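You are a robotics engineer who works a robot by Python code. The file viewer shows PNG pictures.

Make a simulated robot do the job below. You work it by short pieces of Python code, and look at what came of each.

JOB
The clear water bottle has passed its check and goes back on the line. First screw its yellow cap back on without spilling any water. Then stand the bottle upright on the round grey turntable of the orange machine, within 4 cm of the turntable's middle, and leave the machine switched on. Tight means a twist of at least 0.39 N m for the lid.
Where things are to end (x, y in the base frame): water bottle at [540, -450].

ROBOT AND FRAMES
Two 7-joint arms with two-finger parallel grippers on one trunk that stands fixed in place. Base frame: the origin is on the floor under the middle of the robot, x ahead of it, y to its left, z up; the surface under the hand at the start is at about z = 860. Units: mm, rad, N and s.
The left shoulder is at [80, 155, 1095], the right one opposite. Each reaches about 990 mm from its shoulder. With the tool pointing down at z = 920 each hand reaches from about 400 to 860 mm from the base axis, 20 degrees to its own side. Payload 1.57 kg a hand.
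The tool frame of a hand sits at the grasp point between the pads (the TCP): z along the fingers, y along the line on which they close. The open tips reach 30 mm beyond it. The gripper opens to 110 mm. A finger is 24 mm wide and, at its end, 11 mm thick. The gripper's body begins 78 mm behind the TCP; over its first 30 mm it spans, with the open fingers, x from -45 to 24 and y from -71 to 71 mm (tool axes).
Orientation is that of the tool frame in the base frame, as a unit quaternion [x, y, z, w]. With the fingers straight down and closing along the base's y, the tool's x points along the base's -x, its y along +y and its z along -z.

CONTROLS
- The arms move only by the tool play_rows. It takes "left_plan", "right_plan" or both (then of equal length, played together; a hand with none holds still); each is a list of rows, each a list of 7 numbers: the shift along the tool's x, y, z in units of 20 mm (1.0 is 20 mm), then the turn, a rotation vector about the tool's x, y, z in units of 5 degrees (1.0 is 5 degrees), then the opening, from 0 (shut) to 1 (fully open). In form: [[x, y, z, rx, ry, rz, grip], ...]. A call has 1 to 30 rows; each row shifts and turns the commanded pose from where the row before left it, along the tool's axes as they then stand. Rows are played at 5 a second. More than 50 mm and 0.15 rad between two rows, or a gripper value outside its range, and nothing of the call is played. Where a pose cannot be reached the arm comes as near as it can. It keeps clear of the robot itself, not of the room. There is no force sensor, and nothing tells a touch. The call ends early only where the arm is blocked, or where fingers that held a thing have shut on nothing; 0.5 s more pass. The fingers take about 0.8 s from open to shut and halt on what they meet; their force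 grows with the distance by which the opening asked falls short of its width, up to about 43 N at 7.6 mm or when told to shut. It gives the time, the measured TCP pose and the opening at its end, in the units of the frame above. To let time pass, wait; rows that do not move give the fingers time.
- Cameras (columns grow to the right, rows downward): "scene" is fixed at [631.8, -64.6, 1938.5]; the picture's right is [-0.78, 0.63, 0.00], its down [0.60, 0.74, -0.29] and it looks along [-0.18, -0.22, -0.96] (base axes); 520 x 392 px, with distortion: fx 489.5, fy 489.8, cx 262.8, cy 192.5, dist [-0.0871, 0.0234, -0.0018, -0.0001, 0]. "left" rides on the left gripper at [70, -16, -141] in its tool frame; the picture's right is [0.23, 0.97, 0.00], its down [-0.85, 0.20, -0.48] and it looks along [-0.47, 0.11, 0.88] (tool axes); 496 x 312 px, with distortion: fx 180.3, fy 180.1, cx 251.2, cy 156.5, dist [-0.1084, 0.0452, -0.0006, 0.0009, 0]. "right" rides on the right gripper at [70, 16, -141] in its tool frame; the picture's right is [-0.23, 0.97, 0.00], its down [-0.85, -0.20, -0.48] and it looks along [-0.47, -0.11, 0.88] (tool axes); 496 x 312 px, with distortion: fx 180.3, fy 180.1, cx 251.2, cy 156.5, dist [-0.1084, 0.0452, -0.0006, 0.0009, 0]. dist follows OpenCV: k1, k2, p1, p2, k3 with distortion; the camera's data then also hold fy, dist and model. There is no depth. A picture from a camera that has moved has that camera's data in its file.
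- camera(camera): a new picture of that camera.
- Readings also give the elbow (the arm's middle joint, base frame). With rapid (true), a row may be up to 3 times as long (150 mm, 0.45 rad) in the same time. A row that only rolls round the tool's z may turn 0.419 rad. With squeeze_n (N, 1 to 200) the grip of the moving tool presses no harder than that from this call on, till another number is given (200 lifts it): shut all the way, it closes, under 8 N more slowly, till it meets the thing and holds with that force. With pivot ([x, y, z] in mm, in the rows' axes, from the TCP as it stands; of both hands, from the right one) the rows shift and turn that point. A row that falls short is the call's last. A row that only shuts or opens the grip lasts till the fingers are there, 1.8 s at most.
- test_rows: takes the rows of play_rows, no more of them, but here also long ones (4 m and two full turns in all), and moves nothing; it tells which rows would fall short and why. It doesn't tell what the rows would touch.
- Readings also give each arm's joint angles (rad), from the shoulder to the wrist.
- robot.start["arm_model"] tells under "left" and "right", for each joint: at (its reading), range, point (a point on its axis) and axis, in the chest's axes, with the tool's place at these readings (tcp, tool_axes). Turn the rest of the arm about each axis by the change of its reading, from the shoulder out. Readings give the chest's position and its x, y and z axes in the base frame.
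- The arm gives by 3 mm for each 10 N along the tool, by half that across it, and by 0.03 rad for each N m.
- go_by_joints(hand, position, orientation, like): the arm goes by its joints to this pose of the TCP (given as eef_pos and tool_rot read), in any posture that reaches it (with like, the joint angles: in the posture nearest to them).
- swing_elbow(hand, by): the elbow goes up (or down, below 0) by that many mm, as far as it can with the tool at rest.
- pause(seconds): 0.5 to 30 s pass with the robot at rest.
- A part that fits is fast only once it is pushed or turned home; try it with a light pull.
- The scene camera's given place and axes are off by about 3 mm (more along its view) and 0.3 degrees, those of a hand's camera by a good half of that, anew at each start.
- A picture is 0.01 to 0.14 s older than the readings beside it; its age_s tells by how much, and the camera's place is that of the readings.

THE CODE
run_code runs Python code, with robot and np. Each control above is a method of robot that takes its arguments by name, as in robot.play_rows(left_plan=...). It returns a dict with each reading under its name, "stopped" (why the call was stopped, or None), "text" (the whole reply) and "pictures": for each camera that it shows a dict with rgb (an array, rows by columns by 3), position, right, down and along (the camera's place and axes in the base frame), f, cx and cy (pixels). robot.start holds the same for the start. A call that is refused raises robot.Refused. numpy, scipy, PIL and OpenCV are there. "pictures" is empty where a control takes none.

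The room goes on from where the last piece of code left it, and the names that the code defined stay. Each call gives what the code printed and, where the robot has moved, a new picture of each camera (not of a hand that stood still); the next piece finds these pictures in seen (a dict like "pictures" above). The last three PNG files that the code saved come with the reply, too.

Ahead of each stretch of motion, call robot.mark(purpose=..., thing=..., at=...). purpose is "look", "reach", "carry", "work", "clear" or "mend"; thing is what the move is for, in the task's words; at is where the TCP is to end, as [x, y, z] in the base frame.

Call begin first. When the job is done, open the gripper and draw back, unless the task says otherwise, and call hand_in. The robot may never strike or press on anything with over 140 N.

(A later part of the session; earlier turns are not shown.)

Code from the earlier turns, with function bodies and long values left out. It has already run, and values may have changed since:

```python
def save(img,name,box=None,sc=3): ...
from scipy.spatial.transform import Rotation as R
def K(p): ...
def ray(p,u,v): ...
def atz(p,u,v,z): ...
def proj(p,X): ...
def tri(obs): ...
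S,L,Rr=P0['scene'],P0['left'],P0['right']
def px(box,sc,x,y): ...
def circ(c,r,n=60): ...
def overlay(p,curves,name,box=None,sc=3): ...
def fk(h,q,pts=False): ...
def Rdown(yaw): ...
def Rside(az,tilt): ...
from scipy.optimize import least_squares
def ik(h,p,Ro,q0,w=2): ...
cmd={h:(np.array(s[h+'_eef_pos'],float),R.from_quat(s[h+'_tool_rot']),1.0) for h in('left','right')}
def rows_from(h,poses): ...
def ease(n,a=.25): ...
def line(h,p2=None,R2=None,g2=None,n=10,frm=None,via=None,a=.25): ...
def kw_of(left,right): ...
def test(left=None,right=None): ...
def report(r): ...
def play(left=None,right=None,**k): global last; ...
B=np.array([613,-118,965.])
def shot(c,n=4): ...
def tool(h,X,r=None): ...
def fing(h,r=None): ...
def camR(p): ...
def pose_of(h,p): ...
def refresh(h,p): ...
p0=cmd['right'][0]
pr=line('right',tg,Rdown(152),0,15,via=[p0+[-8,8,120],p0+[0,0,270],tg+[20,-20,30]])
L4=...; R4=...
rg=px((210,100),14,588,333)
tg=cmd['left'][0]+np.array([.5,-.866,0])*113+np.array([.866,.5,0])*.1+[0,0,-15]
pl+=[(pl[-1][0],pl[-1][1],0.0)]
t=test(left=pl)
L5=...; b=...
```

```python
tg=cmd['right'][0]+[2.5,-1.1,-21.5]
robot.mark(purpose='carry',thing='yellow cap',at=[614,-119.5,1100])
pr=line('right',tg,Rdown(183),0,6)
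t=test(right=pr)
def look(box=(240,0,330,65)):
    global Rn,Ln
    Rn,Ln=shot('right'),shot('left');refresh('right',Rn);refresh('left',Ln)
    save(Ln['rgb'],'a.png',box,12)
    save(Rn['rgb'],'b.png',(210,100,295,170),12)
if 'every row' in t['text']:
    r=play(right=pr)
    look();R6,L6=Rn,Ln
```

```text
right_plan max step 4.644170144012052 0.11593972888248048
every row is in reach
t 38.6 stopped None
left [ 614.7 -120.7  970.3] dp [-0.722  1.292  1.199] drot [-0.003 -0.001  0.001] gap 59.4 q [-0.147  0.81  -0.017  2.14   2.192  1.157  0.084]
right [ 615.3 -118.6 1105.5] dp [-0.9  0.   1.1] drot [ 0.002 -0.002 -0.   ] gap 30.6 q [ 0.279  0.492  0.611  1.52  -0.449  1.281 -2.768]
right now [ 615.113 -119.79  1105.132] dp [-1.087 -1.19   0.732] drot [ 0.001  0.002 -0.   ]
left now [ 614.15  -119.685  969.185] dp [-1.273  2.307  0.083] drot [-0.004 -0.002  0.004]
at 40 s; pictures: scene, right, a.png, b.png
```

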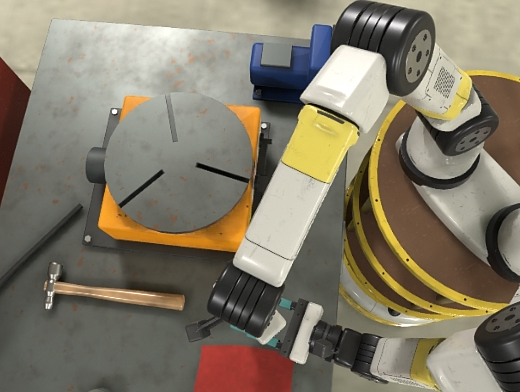

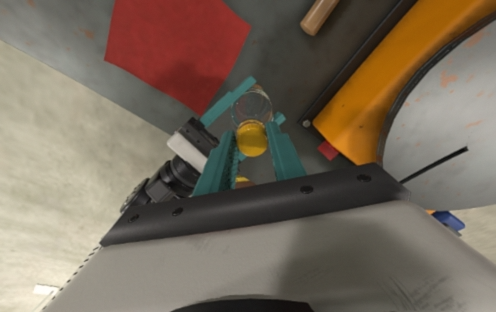

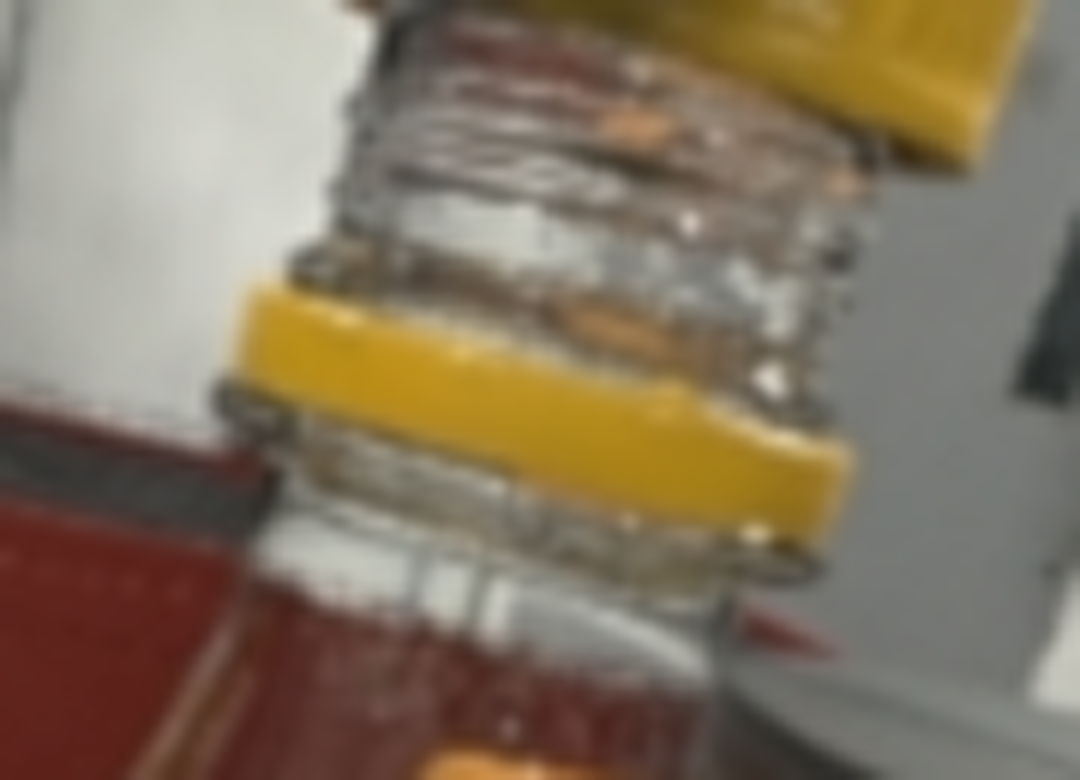

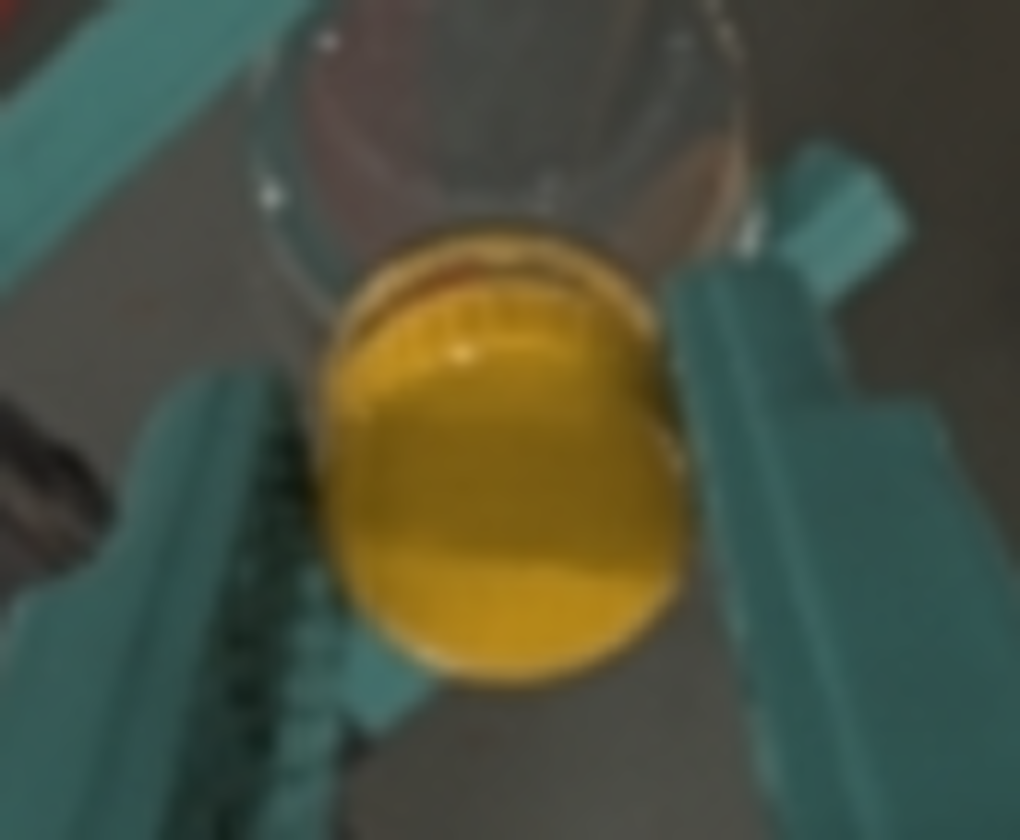

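```python
def sidept(p,u,v,c=np.array([614,-120.,1060])):
    o,d=ray(p,u,v);f=c-o;f[2]=0;f/=np.linalg.norm(f);X=o+d*((c-o)@f)/(d@f);l=np.array([-f[1],f[0],0]);return np.array([(X-c)@l,X[2]])
bx=(240,0)
for nm,(u,v) in dict(ringTL=(252,283),ringTR=(856,448),ringBL=(230,375),capBR=(975,168),capR=(1036,10),neckTR=(885,150),neckTL=(385,5)).items():
    print(nm,sidept(L6,*px(bx,12,u,v)))
bx=(210,100)
def fitc(p,pts,z,r=None):
    X=np.array([atz(p,*px(bx,12,u,v),z)[:2] for u,v in pts])
    f=least_squares(lambda c:np.linalg.norm(X-c[:2],axis=1)-(r or c[2]),[614,-120,16]);return f.x
print('ring',fitc(R6,[(333,340),(365,287),(420,248),(497,230),(570,244),(630,285),(660,330)],1060,16))
print('capbottom',fitc(R6,[(340,372),(380,322),(440,287),(505,276),(570,287),(625,325)],1073.5,15.7))
```

```text
ringTL [  15.5   1061.742]
ringTR [ -15.41  1062.154]
ringBL [  15.591 1057.691]
capBR [ -16.199 1073.943]
capR [ -16.32 1079.75]
neckTR [ -11.968 1073.628]
neckTL [  12.203 1073.6  ]
ring [ 615.086 -119.418   16.   ]
capbottom [ 615.305 -119.828   16.   ]
at 40 s; pictures: none, as the robot has not moved
```

```python
tg=cmd['right'][0]+[0.2,0.4,-10]
robot.mark(purpose='carry',thing='yellow cap',at=[615,-119.5,1096])
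r=play(right=line('right',tg,None,0,5))
look();R7,L7=Rn,Ln
```

```text
t 41.0 stopped None
left [ 614.5 -120.6  970.3] dp [-0.922  1.392  1.199] drot [-0.005 -0.005  0.004] gap 59.4 q [-0.147  0.812 -0.017  2.14   2.194  1.159  0.082]
right [ 614.4 -117.7 1099.5] dp [-2.   0.5  5.1] drot [-0.    -0.    -0.002] gap 30.6 q [ 0.279  0.497  0.609  1.532 -0.452  1.265 -2.759]
right now [ 613.299 -117.685 1097.908] dp [-3.101  0.515  3.508] drot [ 0.001  0.003 -0.003]
left now [ 613.6   -119.121  969.776] dp [-1.822  2.871  0.675] drot [-0.004 -0.002  0.002]
at 42 s; pictures: scene, right, a.png, b.png
```

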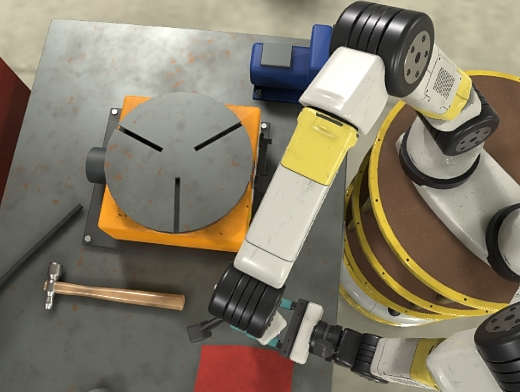

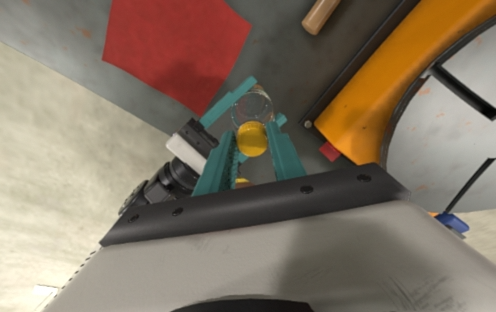

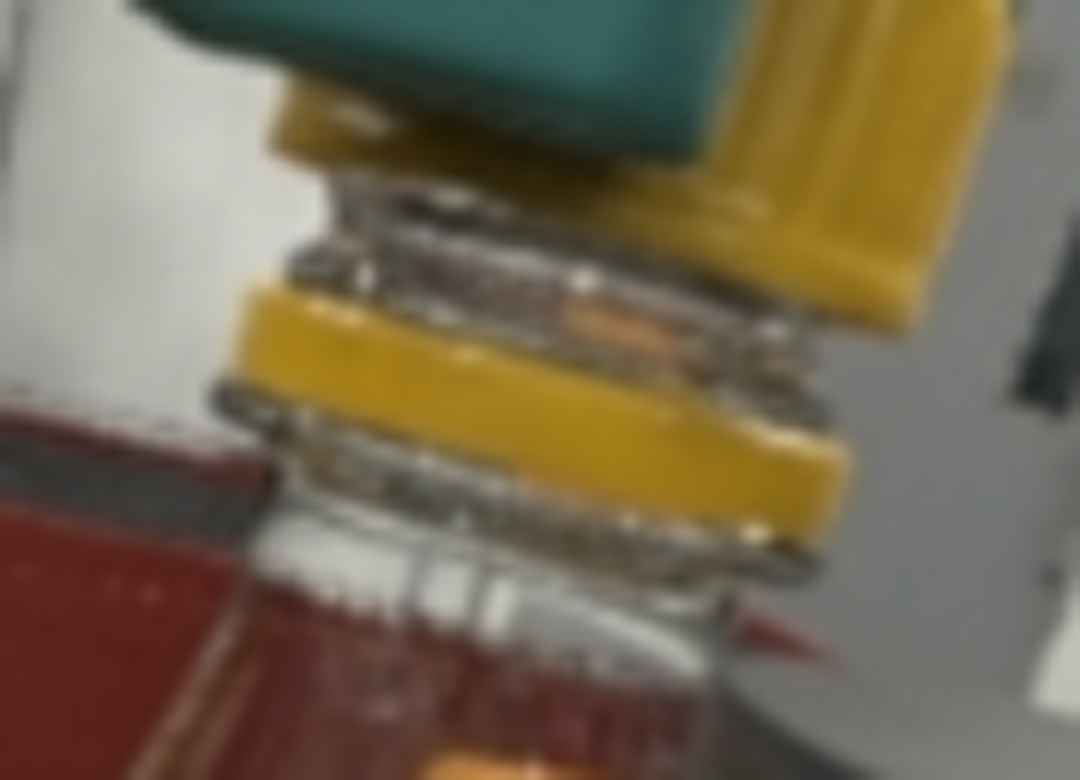

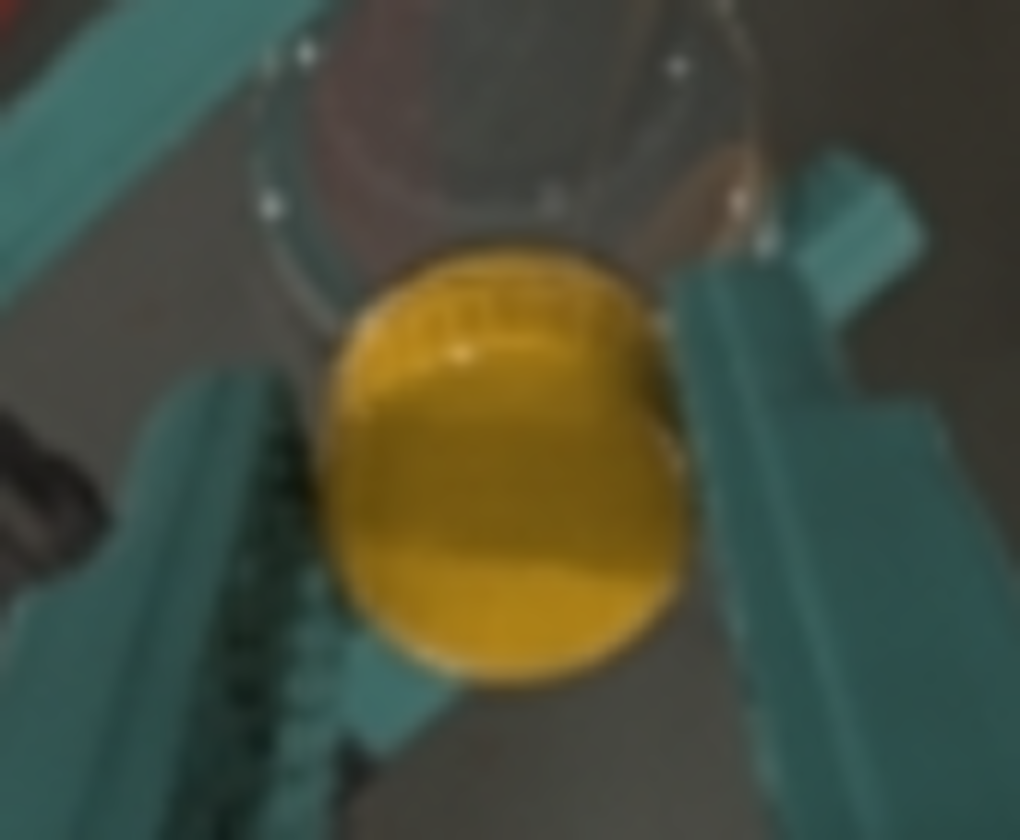

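```python
def turn(deg,dz,n,g=None,a=.15,frm=None,dxy=(0,0)):
    p,Ro,g0=frm or cmd['right'];g=g0 if g is None else g
    return [(p+np.array([dxy[0],dxy[1],dz])*u,R.from_euler('z',deg*u,degrees=True)*Ro,g) for u in ease(n,a)]
bx=(240,0)
print(sidept(L7,*px(bx,12,912,330)),sidept(L7,*px(bx,12,270,148)),sidept(L7,*px(bx,12,856,448)),sidept(L7,*px(bx,12,252,283)))
test(right=turn(-320,-2,26))
pr=turn(-240,-1.2,18)
robot.mark(purpose='work',thing='yellow cap',at=[614.5,-119,1096])
r=play(right=pr)
look();R8,L8=Rn,Ln
```

```text
[ -16.403 1068.032] [  15.865 1067.842] [ -15.783 1062.747] [  15.32  1062.324]
right_plan max step 0.09048723897922174 0.2526880401959319
every row is in reach
t 48.1 stopped None
left [ 615.6 -120.5  969.3] dp [0.178 1.492 0.199] drot [-0.     0.004  0.004] gap 59.3 q [-0.148  0.808 -0.017  2.136  2.19   1.148  0.094]
right [ 613.1 -116.8 1096.3] dp [-3.3  1.4  3.1] drot [-0.001  0.007  0.   ] gap 30.6 q [-0.312  0.449 -0.236  1.534 -0.063  1.19   1.119]
right now [ 613.318 -117.955 1096.121] dp [-3.082  0.245  2.921] drot [-0.002  0.006  0.   ]
left now [ 615.274 -120.262  968.95 ] dp [-0.148  1.73  -0.151] drot [-0.002  0.004  0.005]
at 49 s; pictures: scene, right, a.png, b.png
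```

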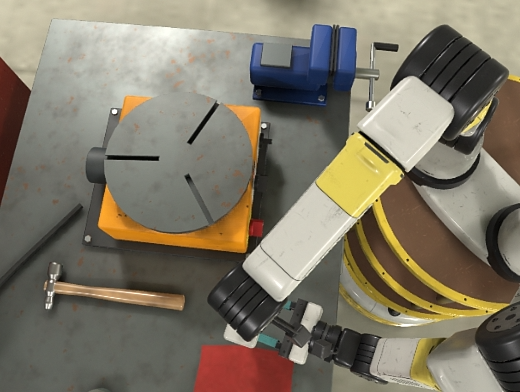

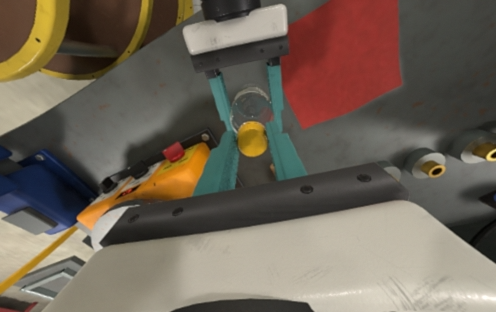

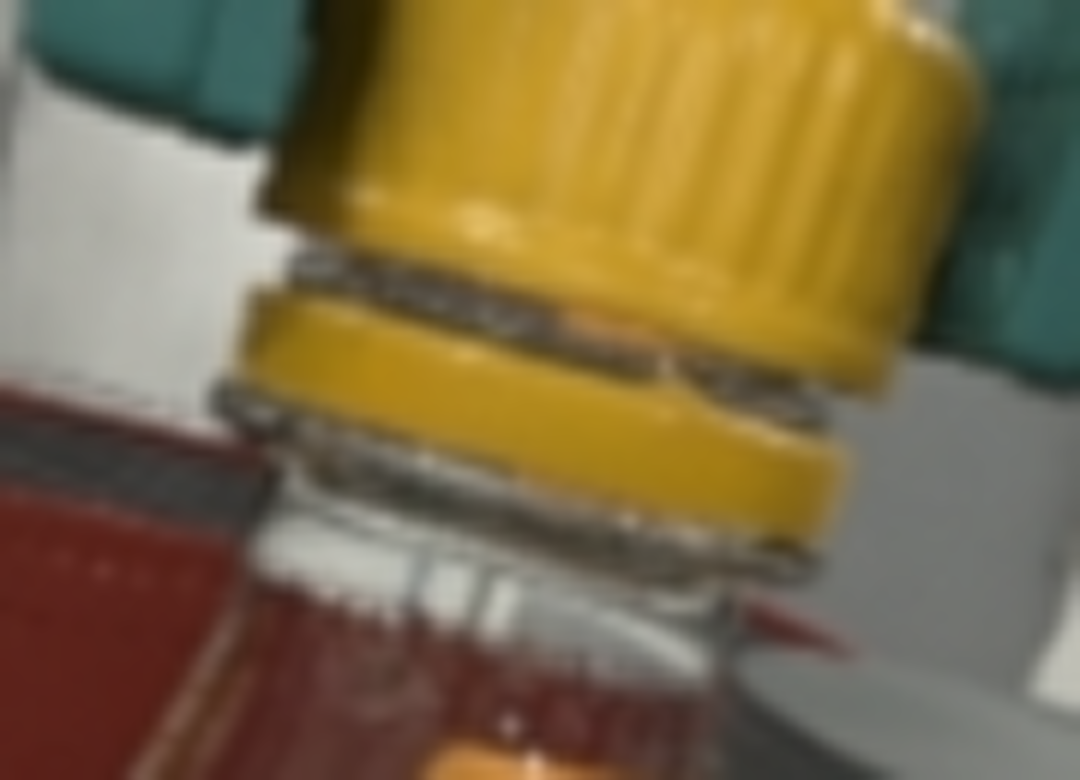

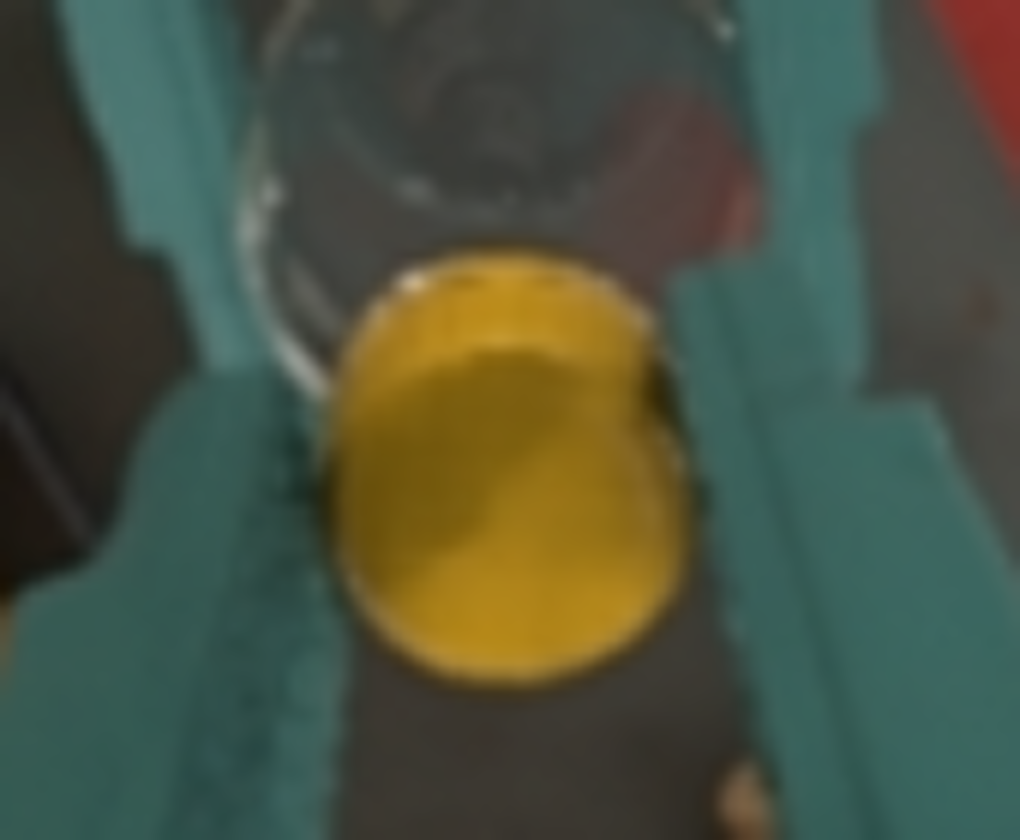

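```python
print(sidept(L8,*px(bx,12,884,402)),sidept(L8,*px(bx,12,254,212)),sidept(L8,*px(bx,12,856,448)),sidept(L8,*px(bx,12,252,283)))
test(right=turn(-120,-.6,11))
pr=turn(-100,-.6,11)
t=test(right=pr)
if 'every row' in t['text']:
    robot.mark(purpose='work',thing='yellow cap',at=[614.5,-119,1095])
    r=play(right=pr)
    look();R9,L9=Rn,Ln
    save(np.hstack([L5['rgb'][110:200,200:310],L9['rgb'][110:200,200:310]]),'c.png',None,6)
```

```text
[ -14.458 1064.147] [  17.289 1064.259] [ -13.947 1062.011] [  16.636 1061.441]
right_plan max step 0.06366559485536528 0.222234850093169
every row is in reach
right_plan max step 0.06366559485536528 0.18519570841097416
every row is in reach
t 53.8 stopped None
left [ 614.  -120.6  970.7] dp [-1.422  1.392  1.599] drot [ 0.    -0.    -0.021] gap 59.3 q [-0.141  0.81  -0.021  2.126  2.154  1.15   0.105]
right [ 613.3 -115.3 1094.7] dp [-3.1  2.9  2.1] drot [0.001 0.006 0.028] gap 30.7 q [-0.565  0.501 -0.607  1.541  0.129  1.187  2.683]
right now [ 613.896 -116.976 1095.551] dp [-2.504  1.224  2.951] drot [0.002 0.007 0.027]
left now [ 614.02  -120.033  969.553] dp [-1.402  1.959  0.452] drot [-0.001 -0.    -0.021]
at 55 s; pictures: scene, right, a.png, b.png, c.png
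```

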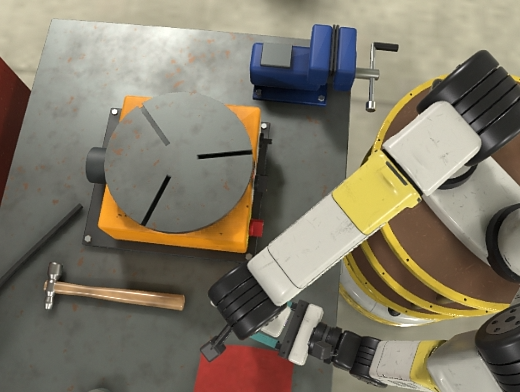

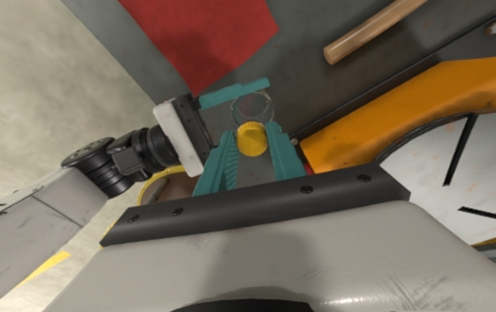

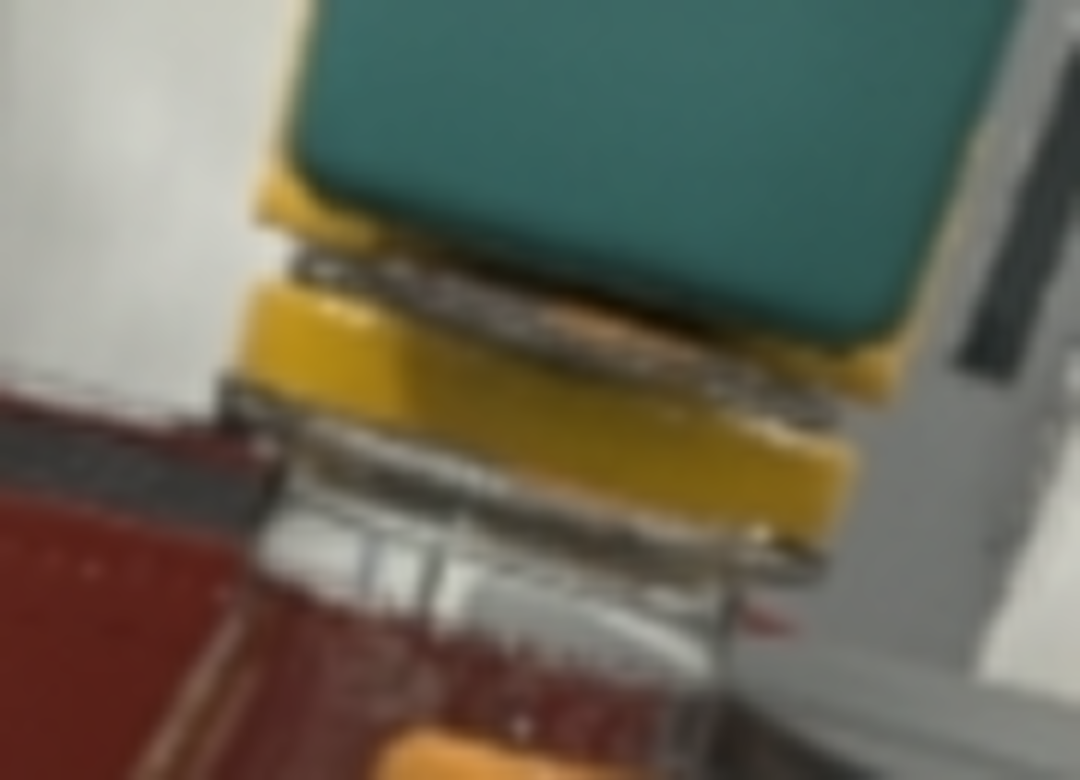

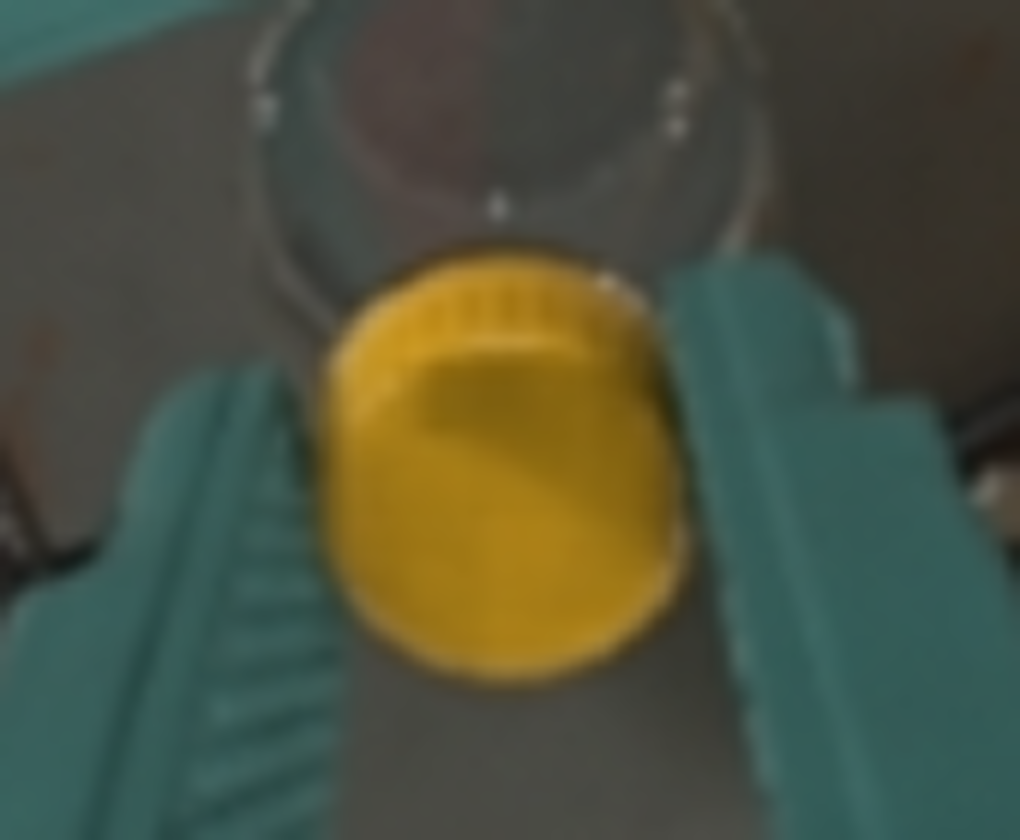

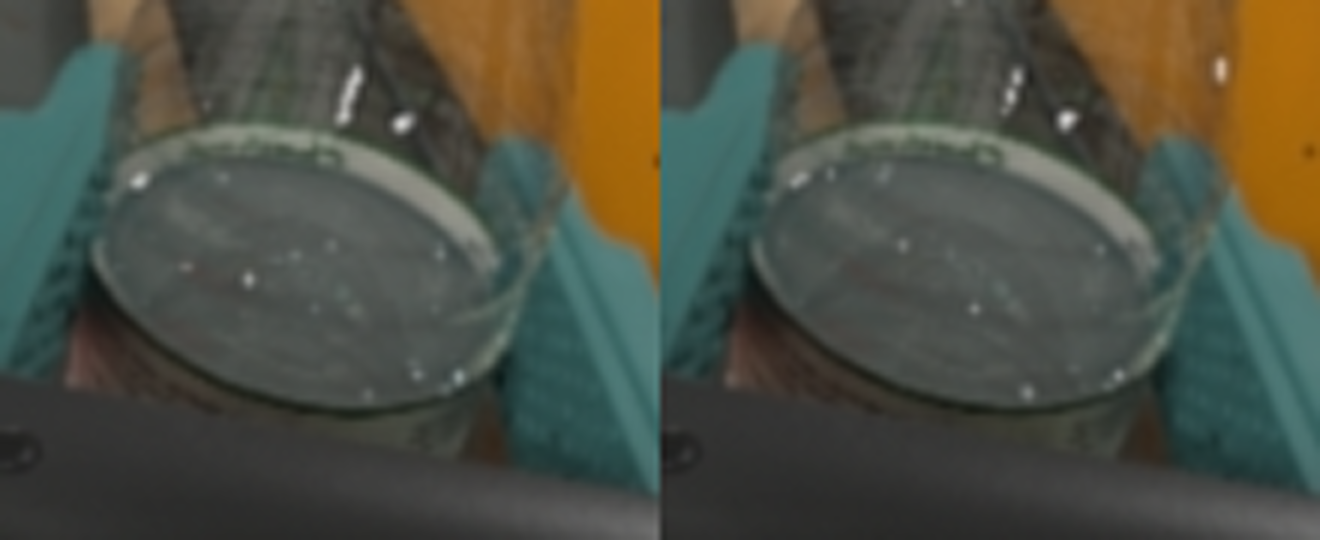

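```python
p0,R0,_=cmd['right']
tg=np.array([330,-460,1340.])
pr=[(p0,R0,.6)]
seg=line('right',tg,R0,.6,17,frm=pr[0],via=[p0+[0,0,170],[560,-190,1340]])
w=np.r_[np.zeros(3),ease(14)]
pr+=[(p,R.from_euler('z',85*u,degrees=True)*R0,g) for (p,_,g),u in zip(seg,w)]
t=test(right=pr)
if 'every row' in t['text']:
    robot.mark(purpose='clear',thing='yellow cap',at=[330,-460,1340])
    r=play(right=pr)
    print(r['right_elbow'])
    look();R10,L10=Rn,Ln
    save(R10['rgb'],'b.png',None,2.5)
```

```text
right_plan max step 62.06438621601481 0.14033390607251722
every row is in reach
Traceback (most recent call last):
  File "code21", line 11, in <module>
    r=play(right=pr)
  File "code5", line 36, in play
    r=robot.play_rows(**kw_of(left,right),**k);last=r
Refused: row 13 steps farther than a row can; nothing moved
at 57 s; pictures: scene
```

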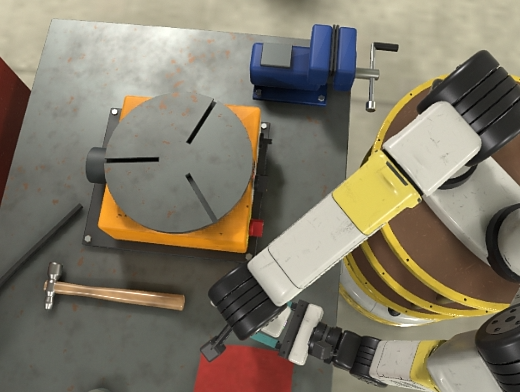

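```python
def bez(c,n,a=.25):
    u=np.linspace(0,1,400)[:,None];c=[np.array(x,float)[None] for x in c]
    while len(c)>1: c=[x*(1-u)+y*u for x,y in zip(c,c[1:])]
    P=c[0];d=np.r_[0,np.cumsum(np.linalg.norm(np.diff(P,axis=0),axis=1))]
    return [np.array([np.interp(e*d[-1],d,P[:,k]) for k in range(3)]) for e in ease(n,a)]
ps=bez([p0,p0+[0,0,170],[560,-190,1340],tg],17)
pr=[(p0,R0,.6)]+[(p,R.from_euler('z',85*u,degrees=True)*R0,.6) for p,u in zip(ps,w)]
t=test(right=pr)
if 'every row' in t['text']:
    robot.mark(purpose='clear',thing='yellow cap',at=[330,-460,1340])
    r=play(right=pr)
    print(r['right_elbow'])
    look();R10,L10=Rn,Ln
    save(R10['rgb'],'b.png',None,2.5)
```

```text
right_plan max step 45.726073325469585 0.14033390607251722
every row is in reach
t 64.2 stopped None
left [ 613.8 -120.3  970.8] dp [-1.622  1.692  1.699] drot [ 0.001 -0.002  0.005] gap 59.1 q [-0.145  0.81  -0.019  2.14   2.192  1.155  0.084]
right [ 329.5 -460.2 1341. ] dp [-0.5 -0.2  1. ] drot [ 0.001  0.002 -0.   ] gap 66.0 q [-0.239 -0.119 -0.834  1.349 -0.225  1.775  0.604]
[66.4, -249.8, 1476.9]
right now [ 329.626 -461.293 1340.895] dp [-0.374 -1.293  0.895] drot [-0.003  0.002  0.003]
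left now [ 614.657 -119.121  970.556] dp [-0.766  2.871  1.455] drot [-0.001 -0.002  0.004]
at 65 s; pictures: scene, right, a.png, b.png
```

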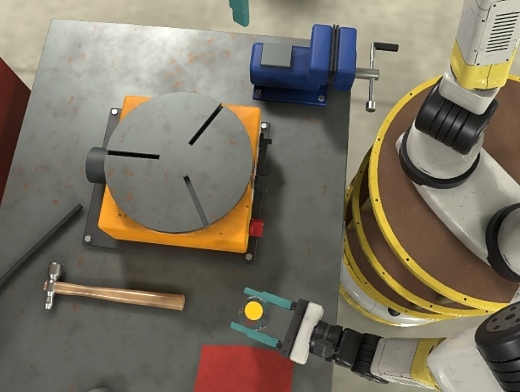

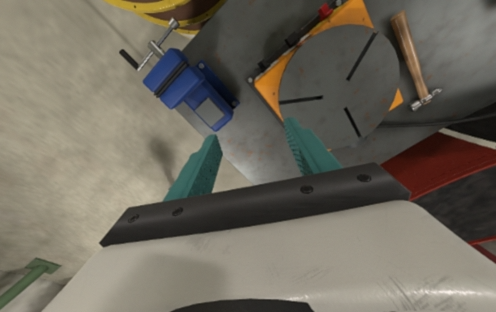

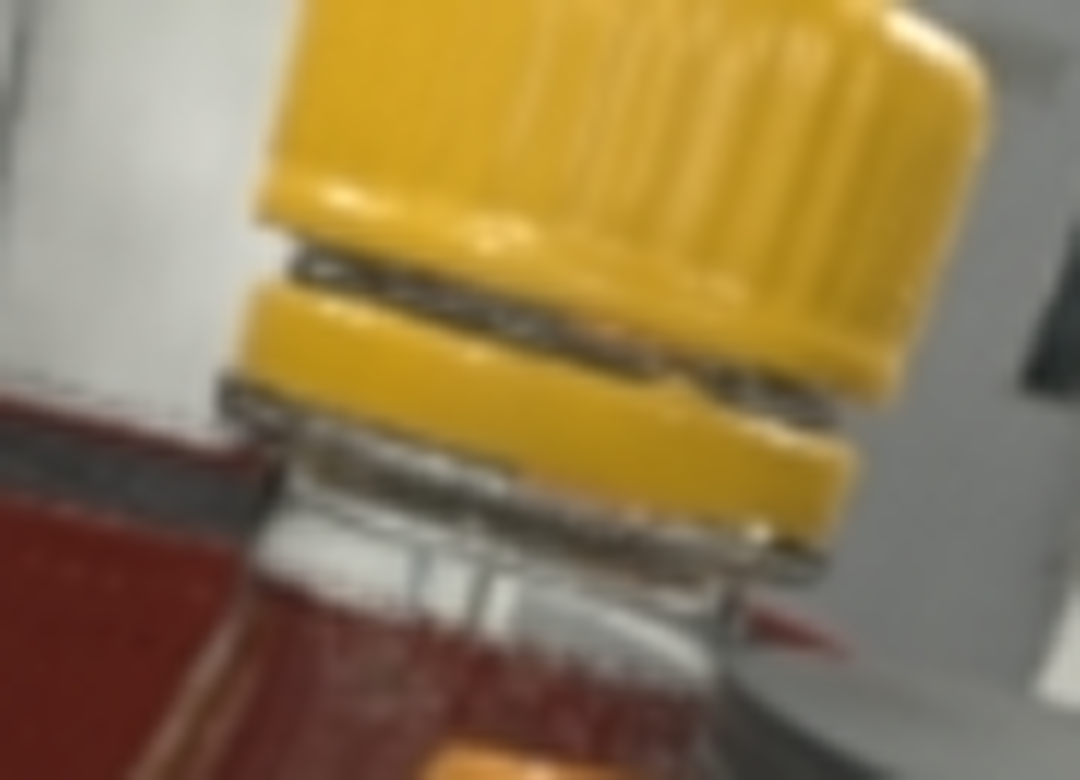

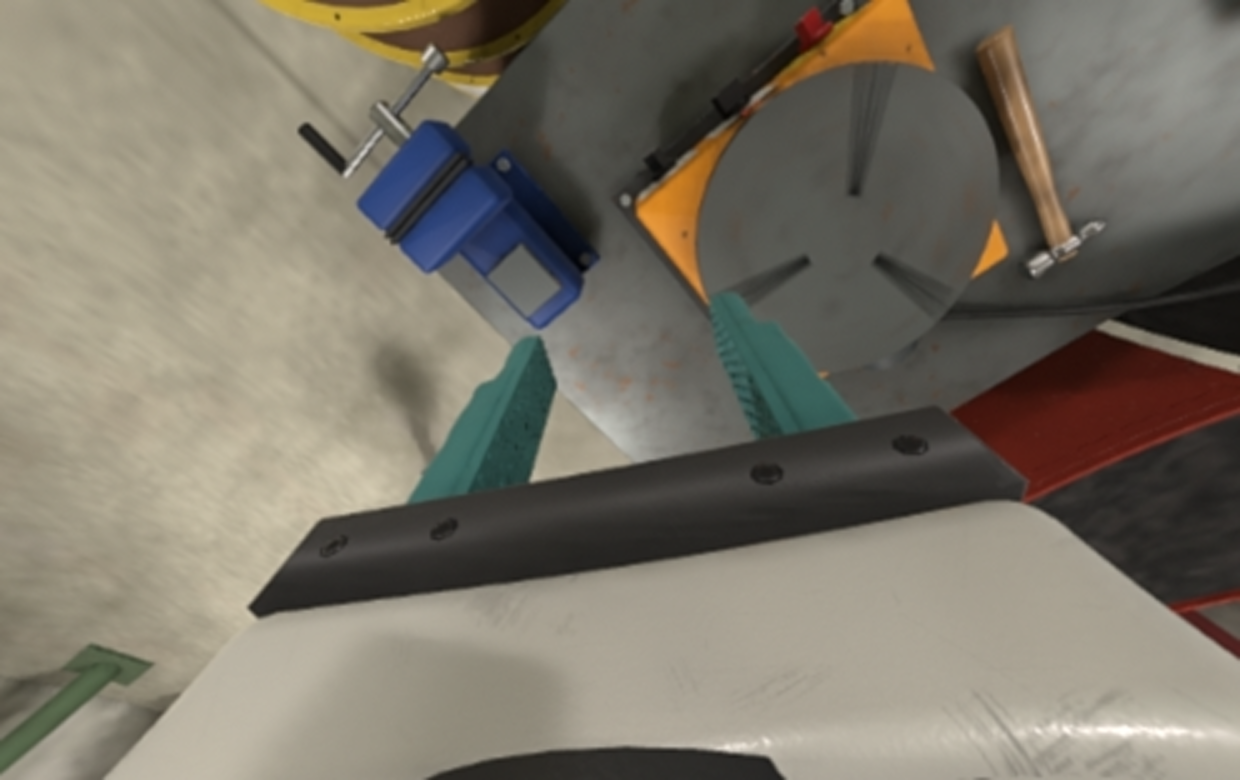

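```python
cR=np.mean([atz(R10,*px((0,0),2.5,u,v),1018) for u,v in((854,193),(808,260),(876,259))],0);print(cR)
cS=np.mean([atz(S,*px((0,0),2.5,u,v),1018) for u,v in((487,423),(450,352),(402,418))],0);print(cS,cS-[1.5,6,0])
rim=np.array([atz(S,*px((0,0),2.5,u,v),1018) for u,v in((262,410),(635,400),(455,232),(440,578))]);print(np.linalg.norm(rim-cS,axis=1))
c=[541,-450]
overlay(L10,[circ(c+[1012],150),circ(c+[1020],150)],'a.png',(285,40,485,140),7)
overlay(L4,[circ(c+[1012],150),circ(c+[1020],150)],'b.png',(275,35,425,115),9)
```

```text
[ 548.473 -445.395 1018.   ]
[ 544.753 -441.986 1018.   ] [ 543.253 -447.986 1018.   ]
[149.625 151.875 148.47  148.209]
at 65 s; pictures: a.png, b.png
```

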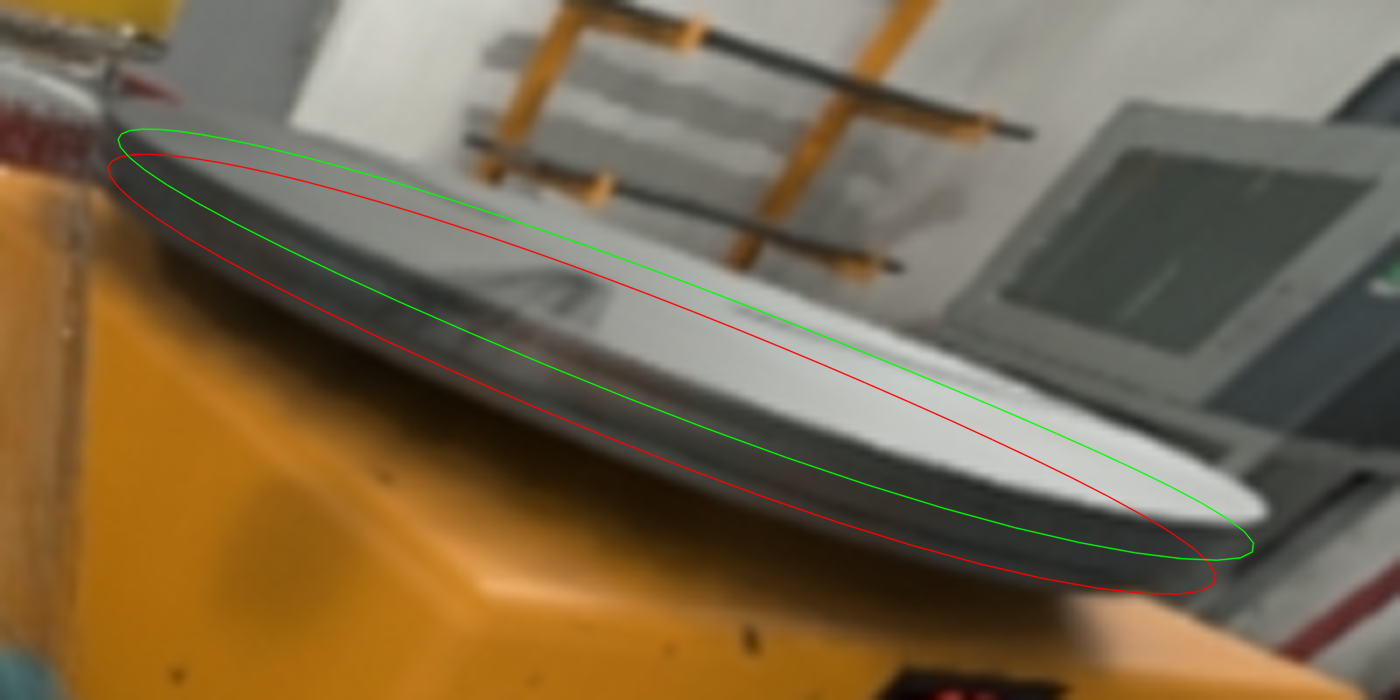

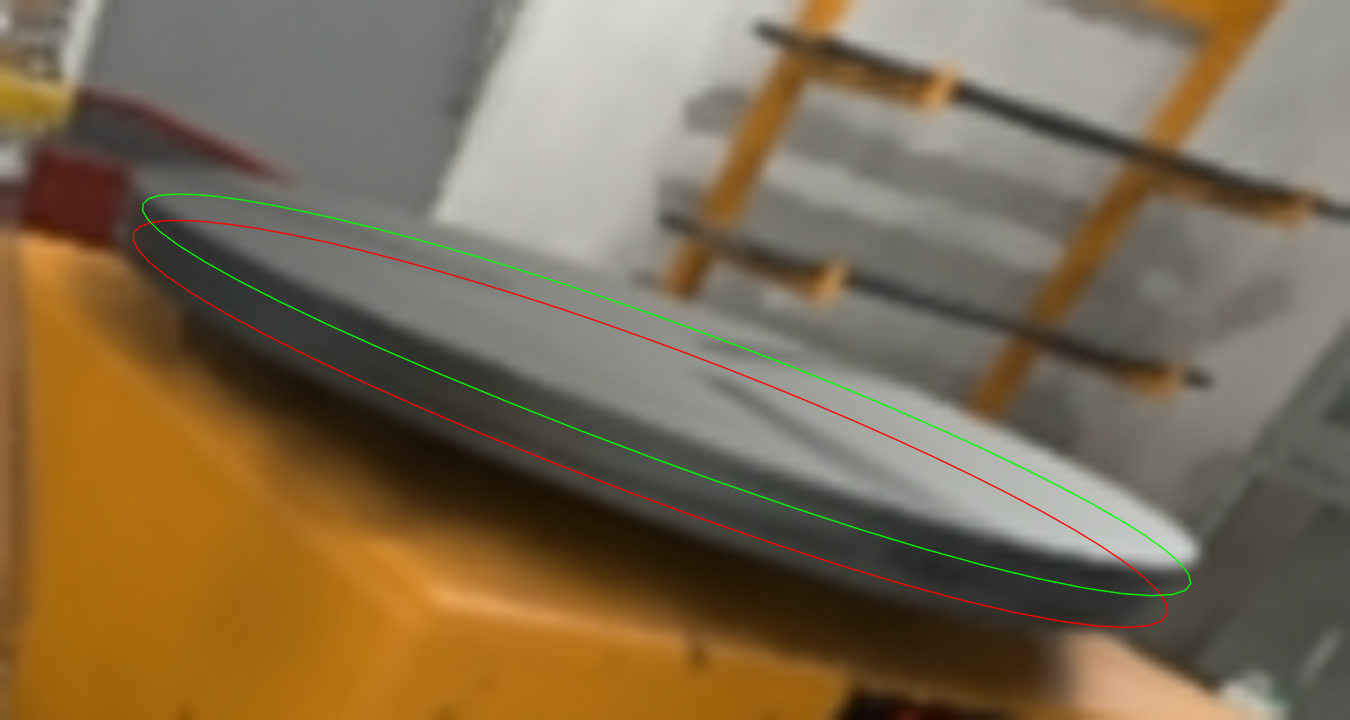

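```python
c=[544,-446]
overlay(L10,[circ(c+[1026],149),circ(c+[1029],149)],'a.png',(285,40,485,140),7)
p0,R0,_=cmd['left'];gz=p0[2]
tg=np.array([543.5+1,-446.5-1.5,gz+182])
n=22
ps=bez([p0,p0+[0,0,200],p0+[0,10,260],tg+[20,100,40],tg],n)
w=np.r_[np.zeros(4),ease(n-4)]
pl=[(p,R.from_euler('z',-15*u,degrees=True)*R0,0) for p,u in zip(ps,w)]
q=last['left_joint angles']
for p,Ro,g in pl:
    q,e=ik('left',p,Ro,q);print(p,'bottom',round(p[2]-gz+860),'dist',round(np.linalg.norm(p[:2]-c)),q)
print(fk('left',q,True)[2])
t=test(left=pl)
pe,Re,_=pl[-1]
t2=test(left=pl+[(pe+[0,0,-16],Re,0),(pe+[0,0,-16]-Re.apply([0,0,100]),Re,1),(pe+[0,0,40]-Re.apply([0,0,220]),Re,1)])
```

```text
[ 615.422 -121.992  971.908] bottom 863 dist 332 [-0.148  0.813 -0.017  2.124  2.187  1.144  0.099]
[ 615.422 -121.983  980.327] bottom 871 dist 332 [-0.15   0.792 -0.015  2.129  2.184  1.134  0.112]
[ 615.415 -121.963  994.36 ] bottom 885 dist 332 [-0.154  0.757 -0.013  2.136  2.177  1.115  0.136]
[ 615.38  -121.989 1014.006] bottom 905 dist 332 [-0.159  0.709 -0.01   2.144  2.167  1.089  0.171]
[ 615.245 -122.313 1039.262] bottom 930 dist 331 [-0.164  0.648 -0.006  2.148  2.148  1.053  0.222]
[ 614.817 -123.724 1070.095] bottom 961 dist 330 [-0.171  0.578  0.001  2.144  2.116  1.008  0.292]
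[ 613.84  -127.408 1100.717] bottom 992 dist 326 [-0.18   0.513  0.01   2.131  2.077  0.963  0.37 ]
[ 611.851 -135.497 1130.389] bottom 1021 dist 318 [-0.195  0.458  0.022  2.109  2.036  0.917  0.452]
[ 608.213 -151.001 1156.662] bottom 1048 dist 302 [-0.218  0.418  0.04   2.081  2.005  0.871  0.524]
[ 602.814 -174.729 1175.367] bottom 1066 dist 278 [-0.254  0.401  0.063  2.052  2.001  0.824  0.568]
[ 596.492 -203.093 1185.532] bottom 1076 dist 249 [-0.295  0.404  0.087  2.023  2.02   0.78   0.581]
[ 589.931 -232.943 1189.671] bottom 1081 dist 218 [-0.339  0.423  0.108  1.994  2.051  0.743  0.575]
[ 583.374 -263.096 1190.01 ] bottom 1081 dist 187 [-0.382  0.45   0.126  1.962  2.087  0.712  0.558]
[ 576.887 -293.194 1187.827] bottom 1079 dist 156 [-0.426  0.485  0.141  1.927  2.124  0.684  0.537]
[ 570.488 -323.125 1183.822] bottom 1075 dist 126 [-0.469  0.525  0.153  1.888  2.159  0.66   0.514]
[ 564.186 -352.848 1178.369] bottom 1069 dist 95 [-0.511  0.569  0.162  1.844  2.191  0.639  0.493]
[ 557.992 -382.333 1171.642] bottom 1063 dist 65 [-0.551  0.616  0.169  1.795  2.218  0.619  0.473]
[ 553.019 -406.241 1165.192] bottom 1056 dist 41 [-0.581  0.659  0.177  1.749  2.227  0.605  0.466]
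[ 549.228 -424.661 1159.513] bottom 1050 dist 22 [-0.602  0.693  0.182  1.712  2.232  0.595  0.461]
[ 546.575 -437.689 1155.024] bottom 1046 dist 9 [-0.617  0.719  0.186  1.684  2.234  0.587  0.459]
[ 545.014 -445.433 1152.114] bottom 1043 dist 1 [-0.626  0.735  0.188  1.666  2.234  0.583  0.458]
[ 544.5   -448.    1151.101] bottom 1042 dist 2 [-0.629  0.74   0.189  1.661  2.234  0.582  0.458]
[[  79.716  131.489  947.083]
 [  79.729  155.3   1095.198]
 [ 143.886  123.055 1188.354]
 [ 312.01    21.724 1384.203]
 [ 381.919  -63.297 1342.489]
 [ 482.53  -216.853 1193.301]
 [ 500.426 -283.432 1181.171]]
left_plan max step 30.86986056478049 0.019313069591740693
every row is in reach
left_plan max step 140.96038985418406 0.019313069591740693
every row is in reach
at 67 s; pictures: scene, a.png
```

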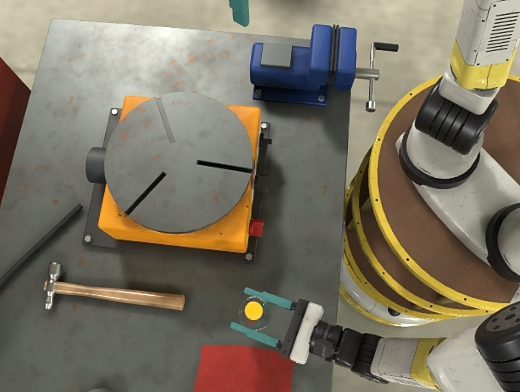

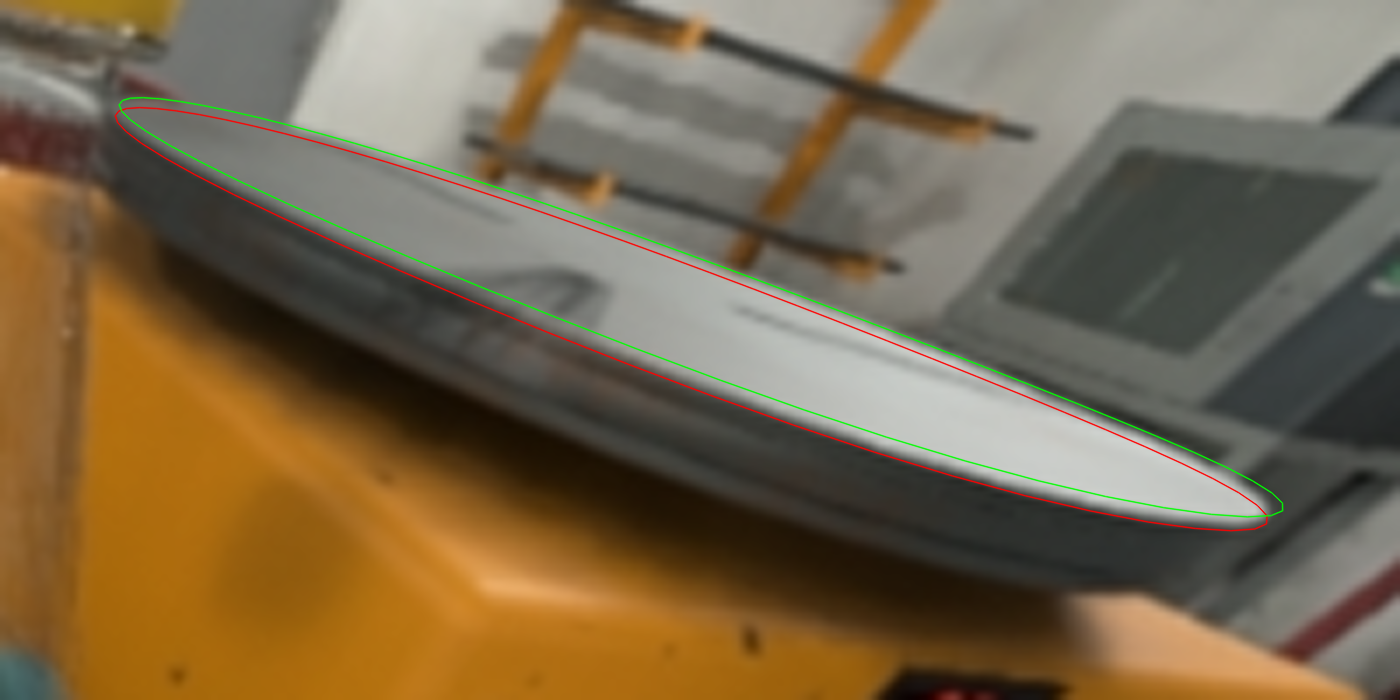

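```python
robot.mark(purpose='carry',thing='water bottle',at=[543.5,-446.5,1137])
r=play(left=pl)
R11,L11,S11=shot('right'),shot('left'),shot('scene',2);refresh('left',L11)
X=np.array(r['left_eef_pos']);b=list(X[:2])
overlay(R11,[circ([544,-446,1027.5],149),circ(b+[X[2]-110],31),circ(b+[X[2]-45],31.5),circ(b+[X[2]+2],31.5)],'a.png',(270,10,450,160),6)
save(np.hstack([L10['rgb'][:200,190:330],L11['rgb'][:200,190:330]]),'b.png',None,4)
```

```text
t 72.6 stopped None
left [ 542.1 -446.3 1153.2] dp [-2.4    1.7    2.099] drot [ 0.001 -0.004  0.005] gap 59.1 q [-0.623  0.721  0.199  1.689  2.262  0.583  0.424]
right [ 329.5 -460.7 1340.9] dp [-0.5 -0.7  0.9] drot [ 0.001  0.002 -0.   ] gap 66.0 q [-0.241 -0.12  -0.833  1.351 -0.227  1.775  0.607]
left now [ 541.903 -445.437 1151.937] dp [-2.597  2.563  0.836] drot [-0.001 -0.004  0.006]
at 74 s; pictures: scene, left, a.png, b.png
```

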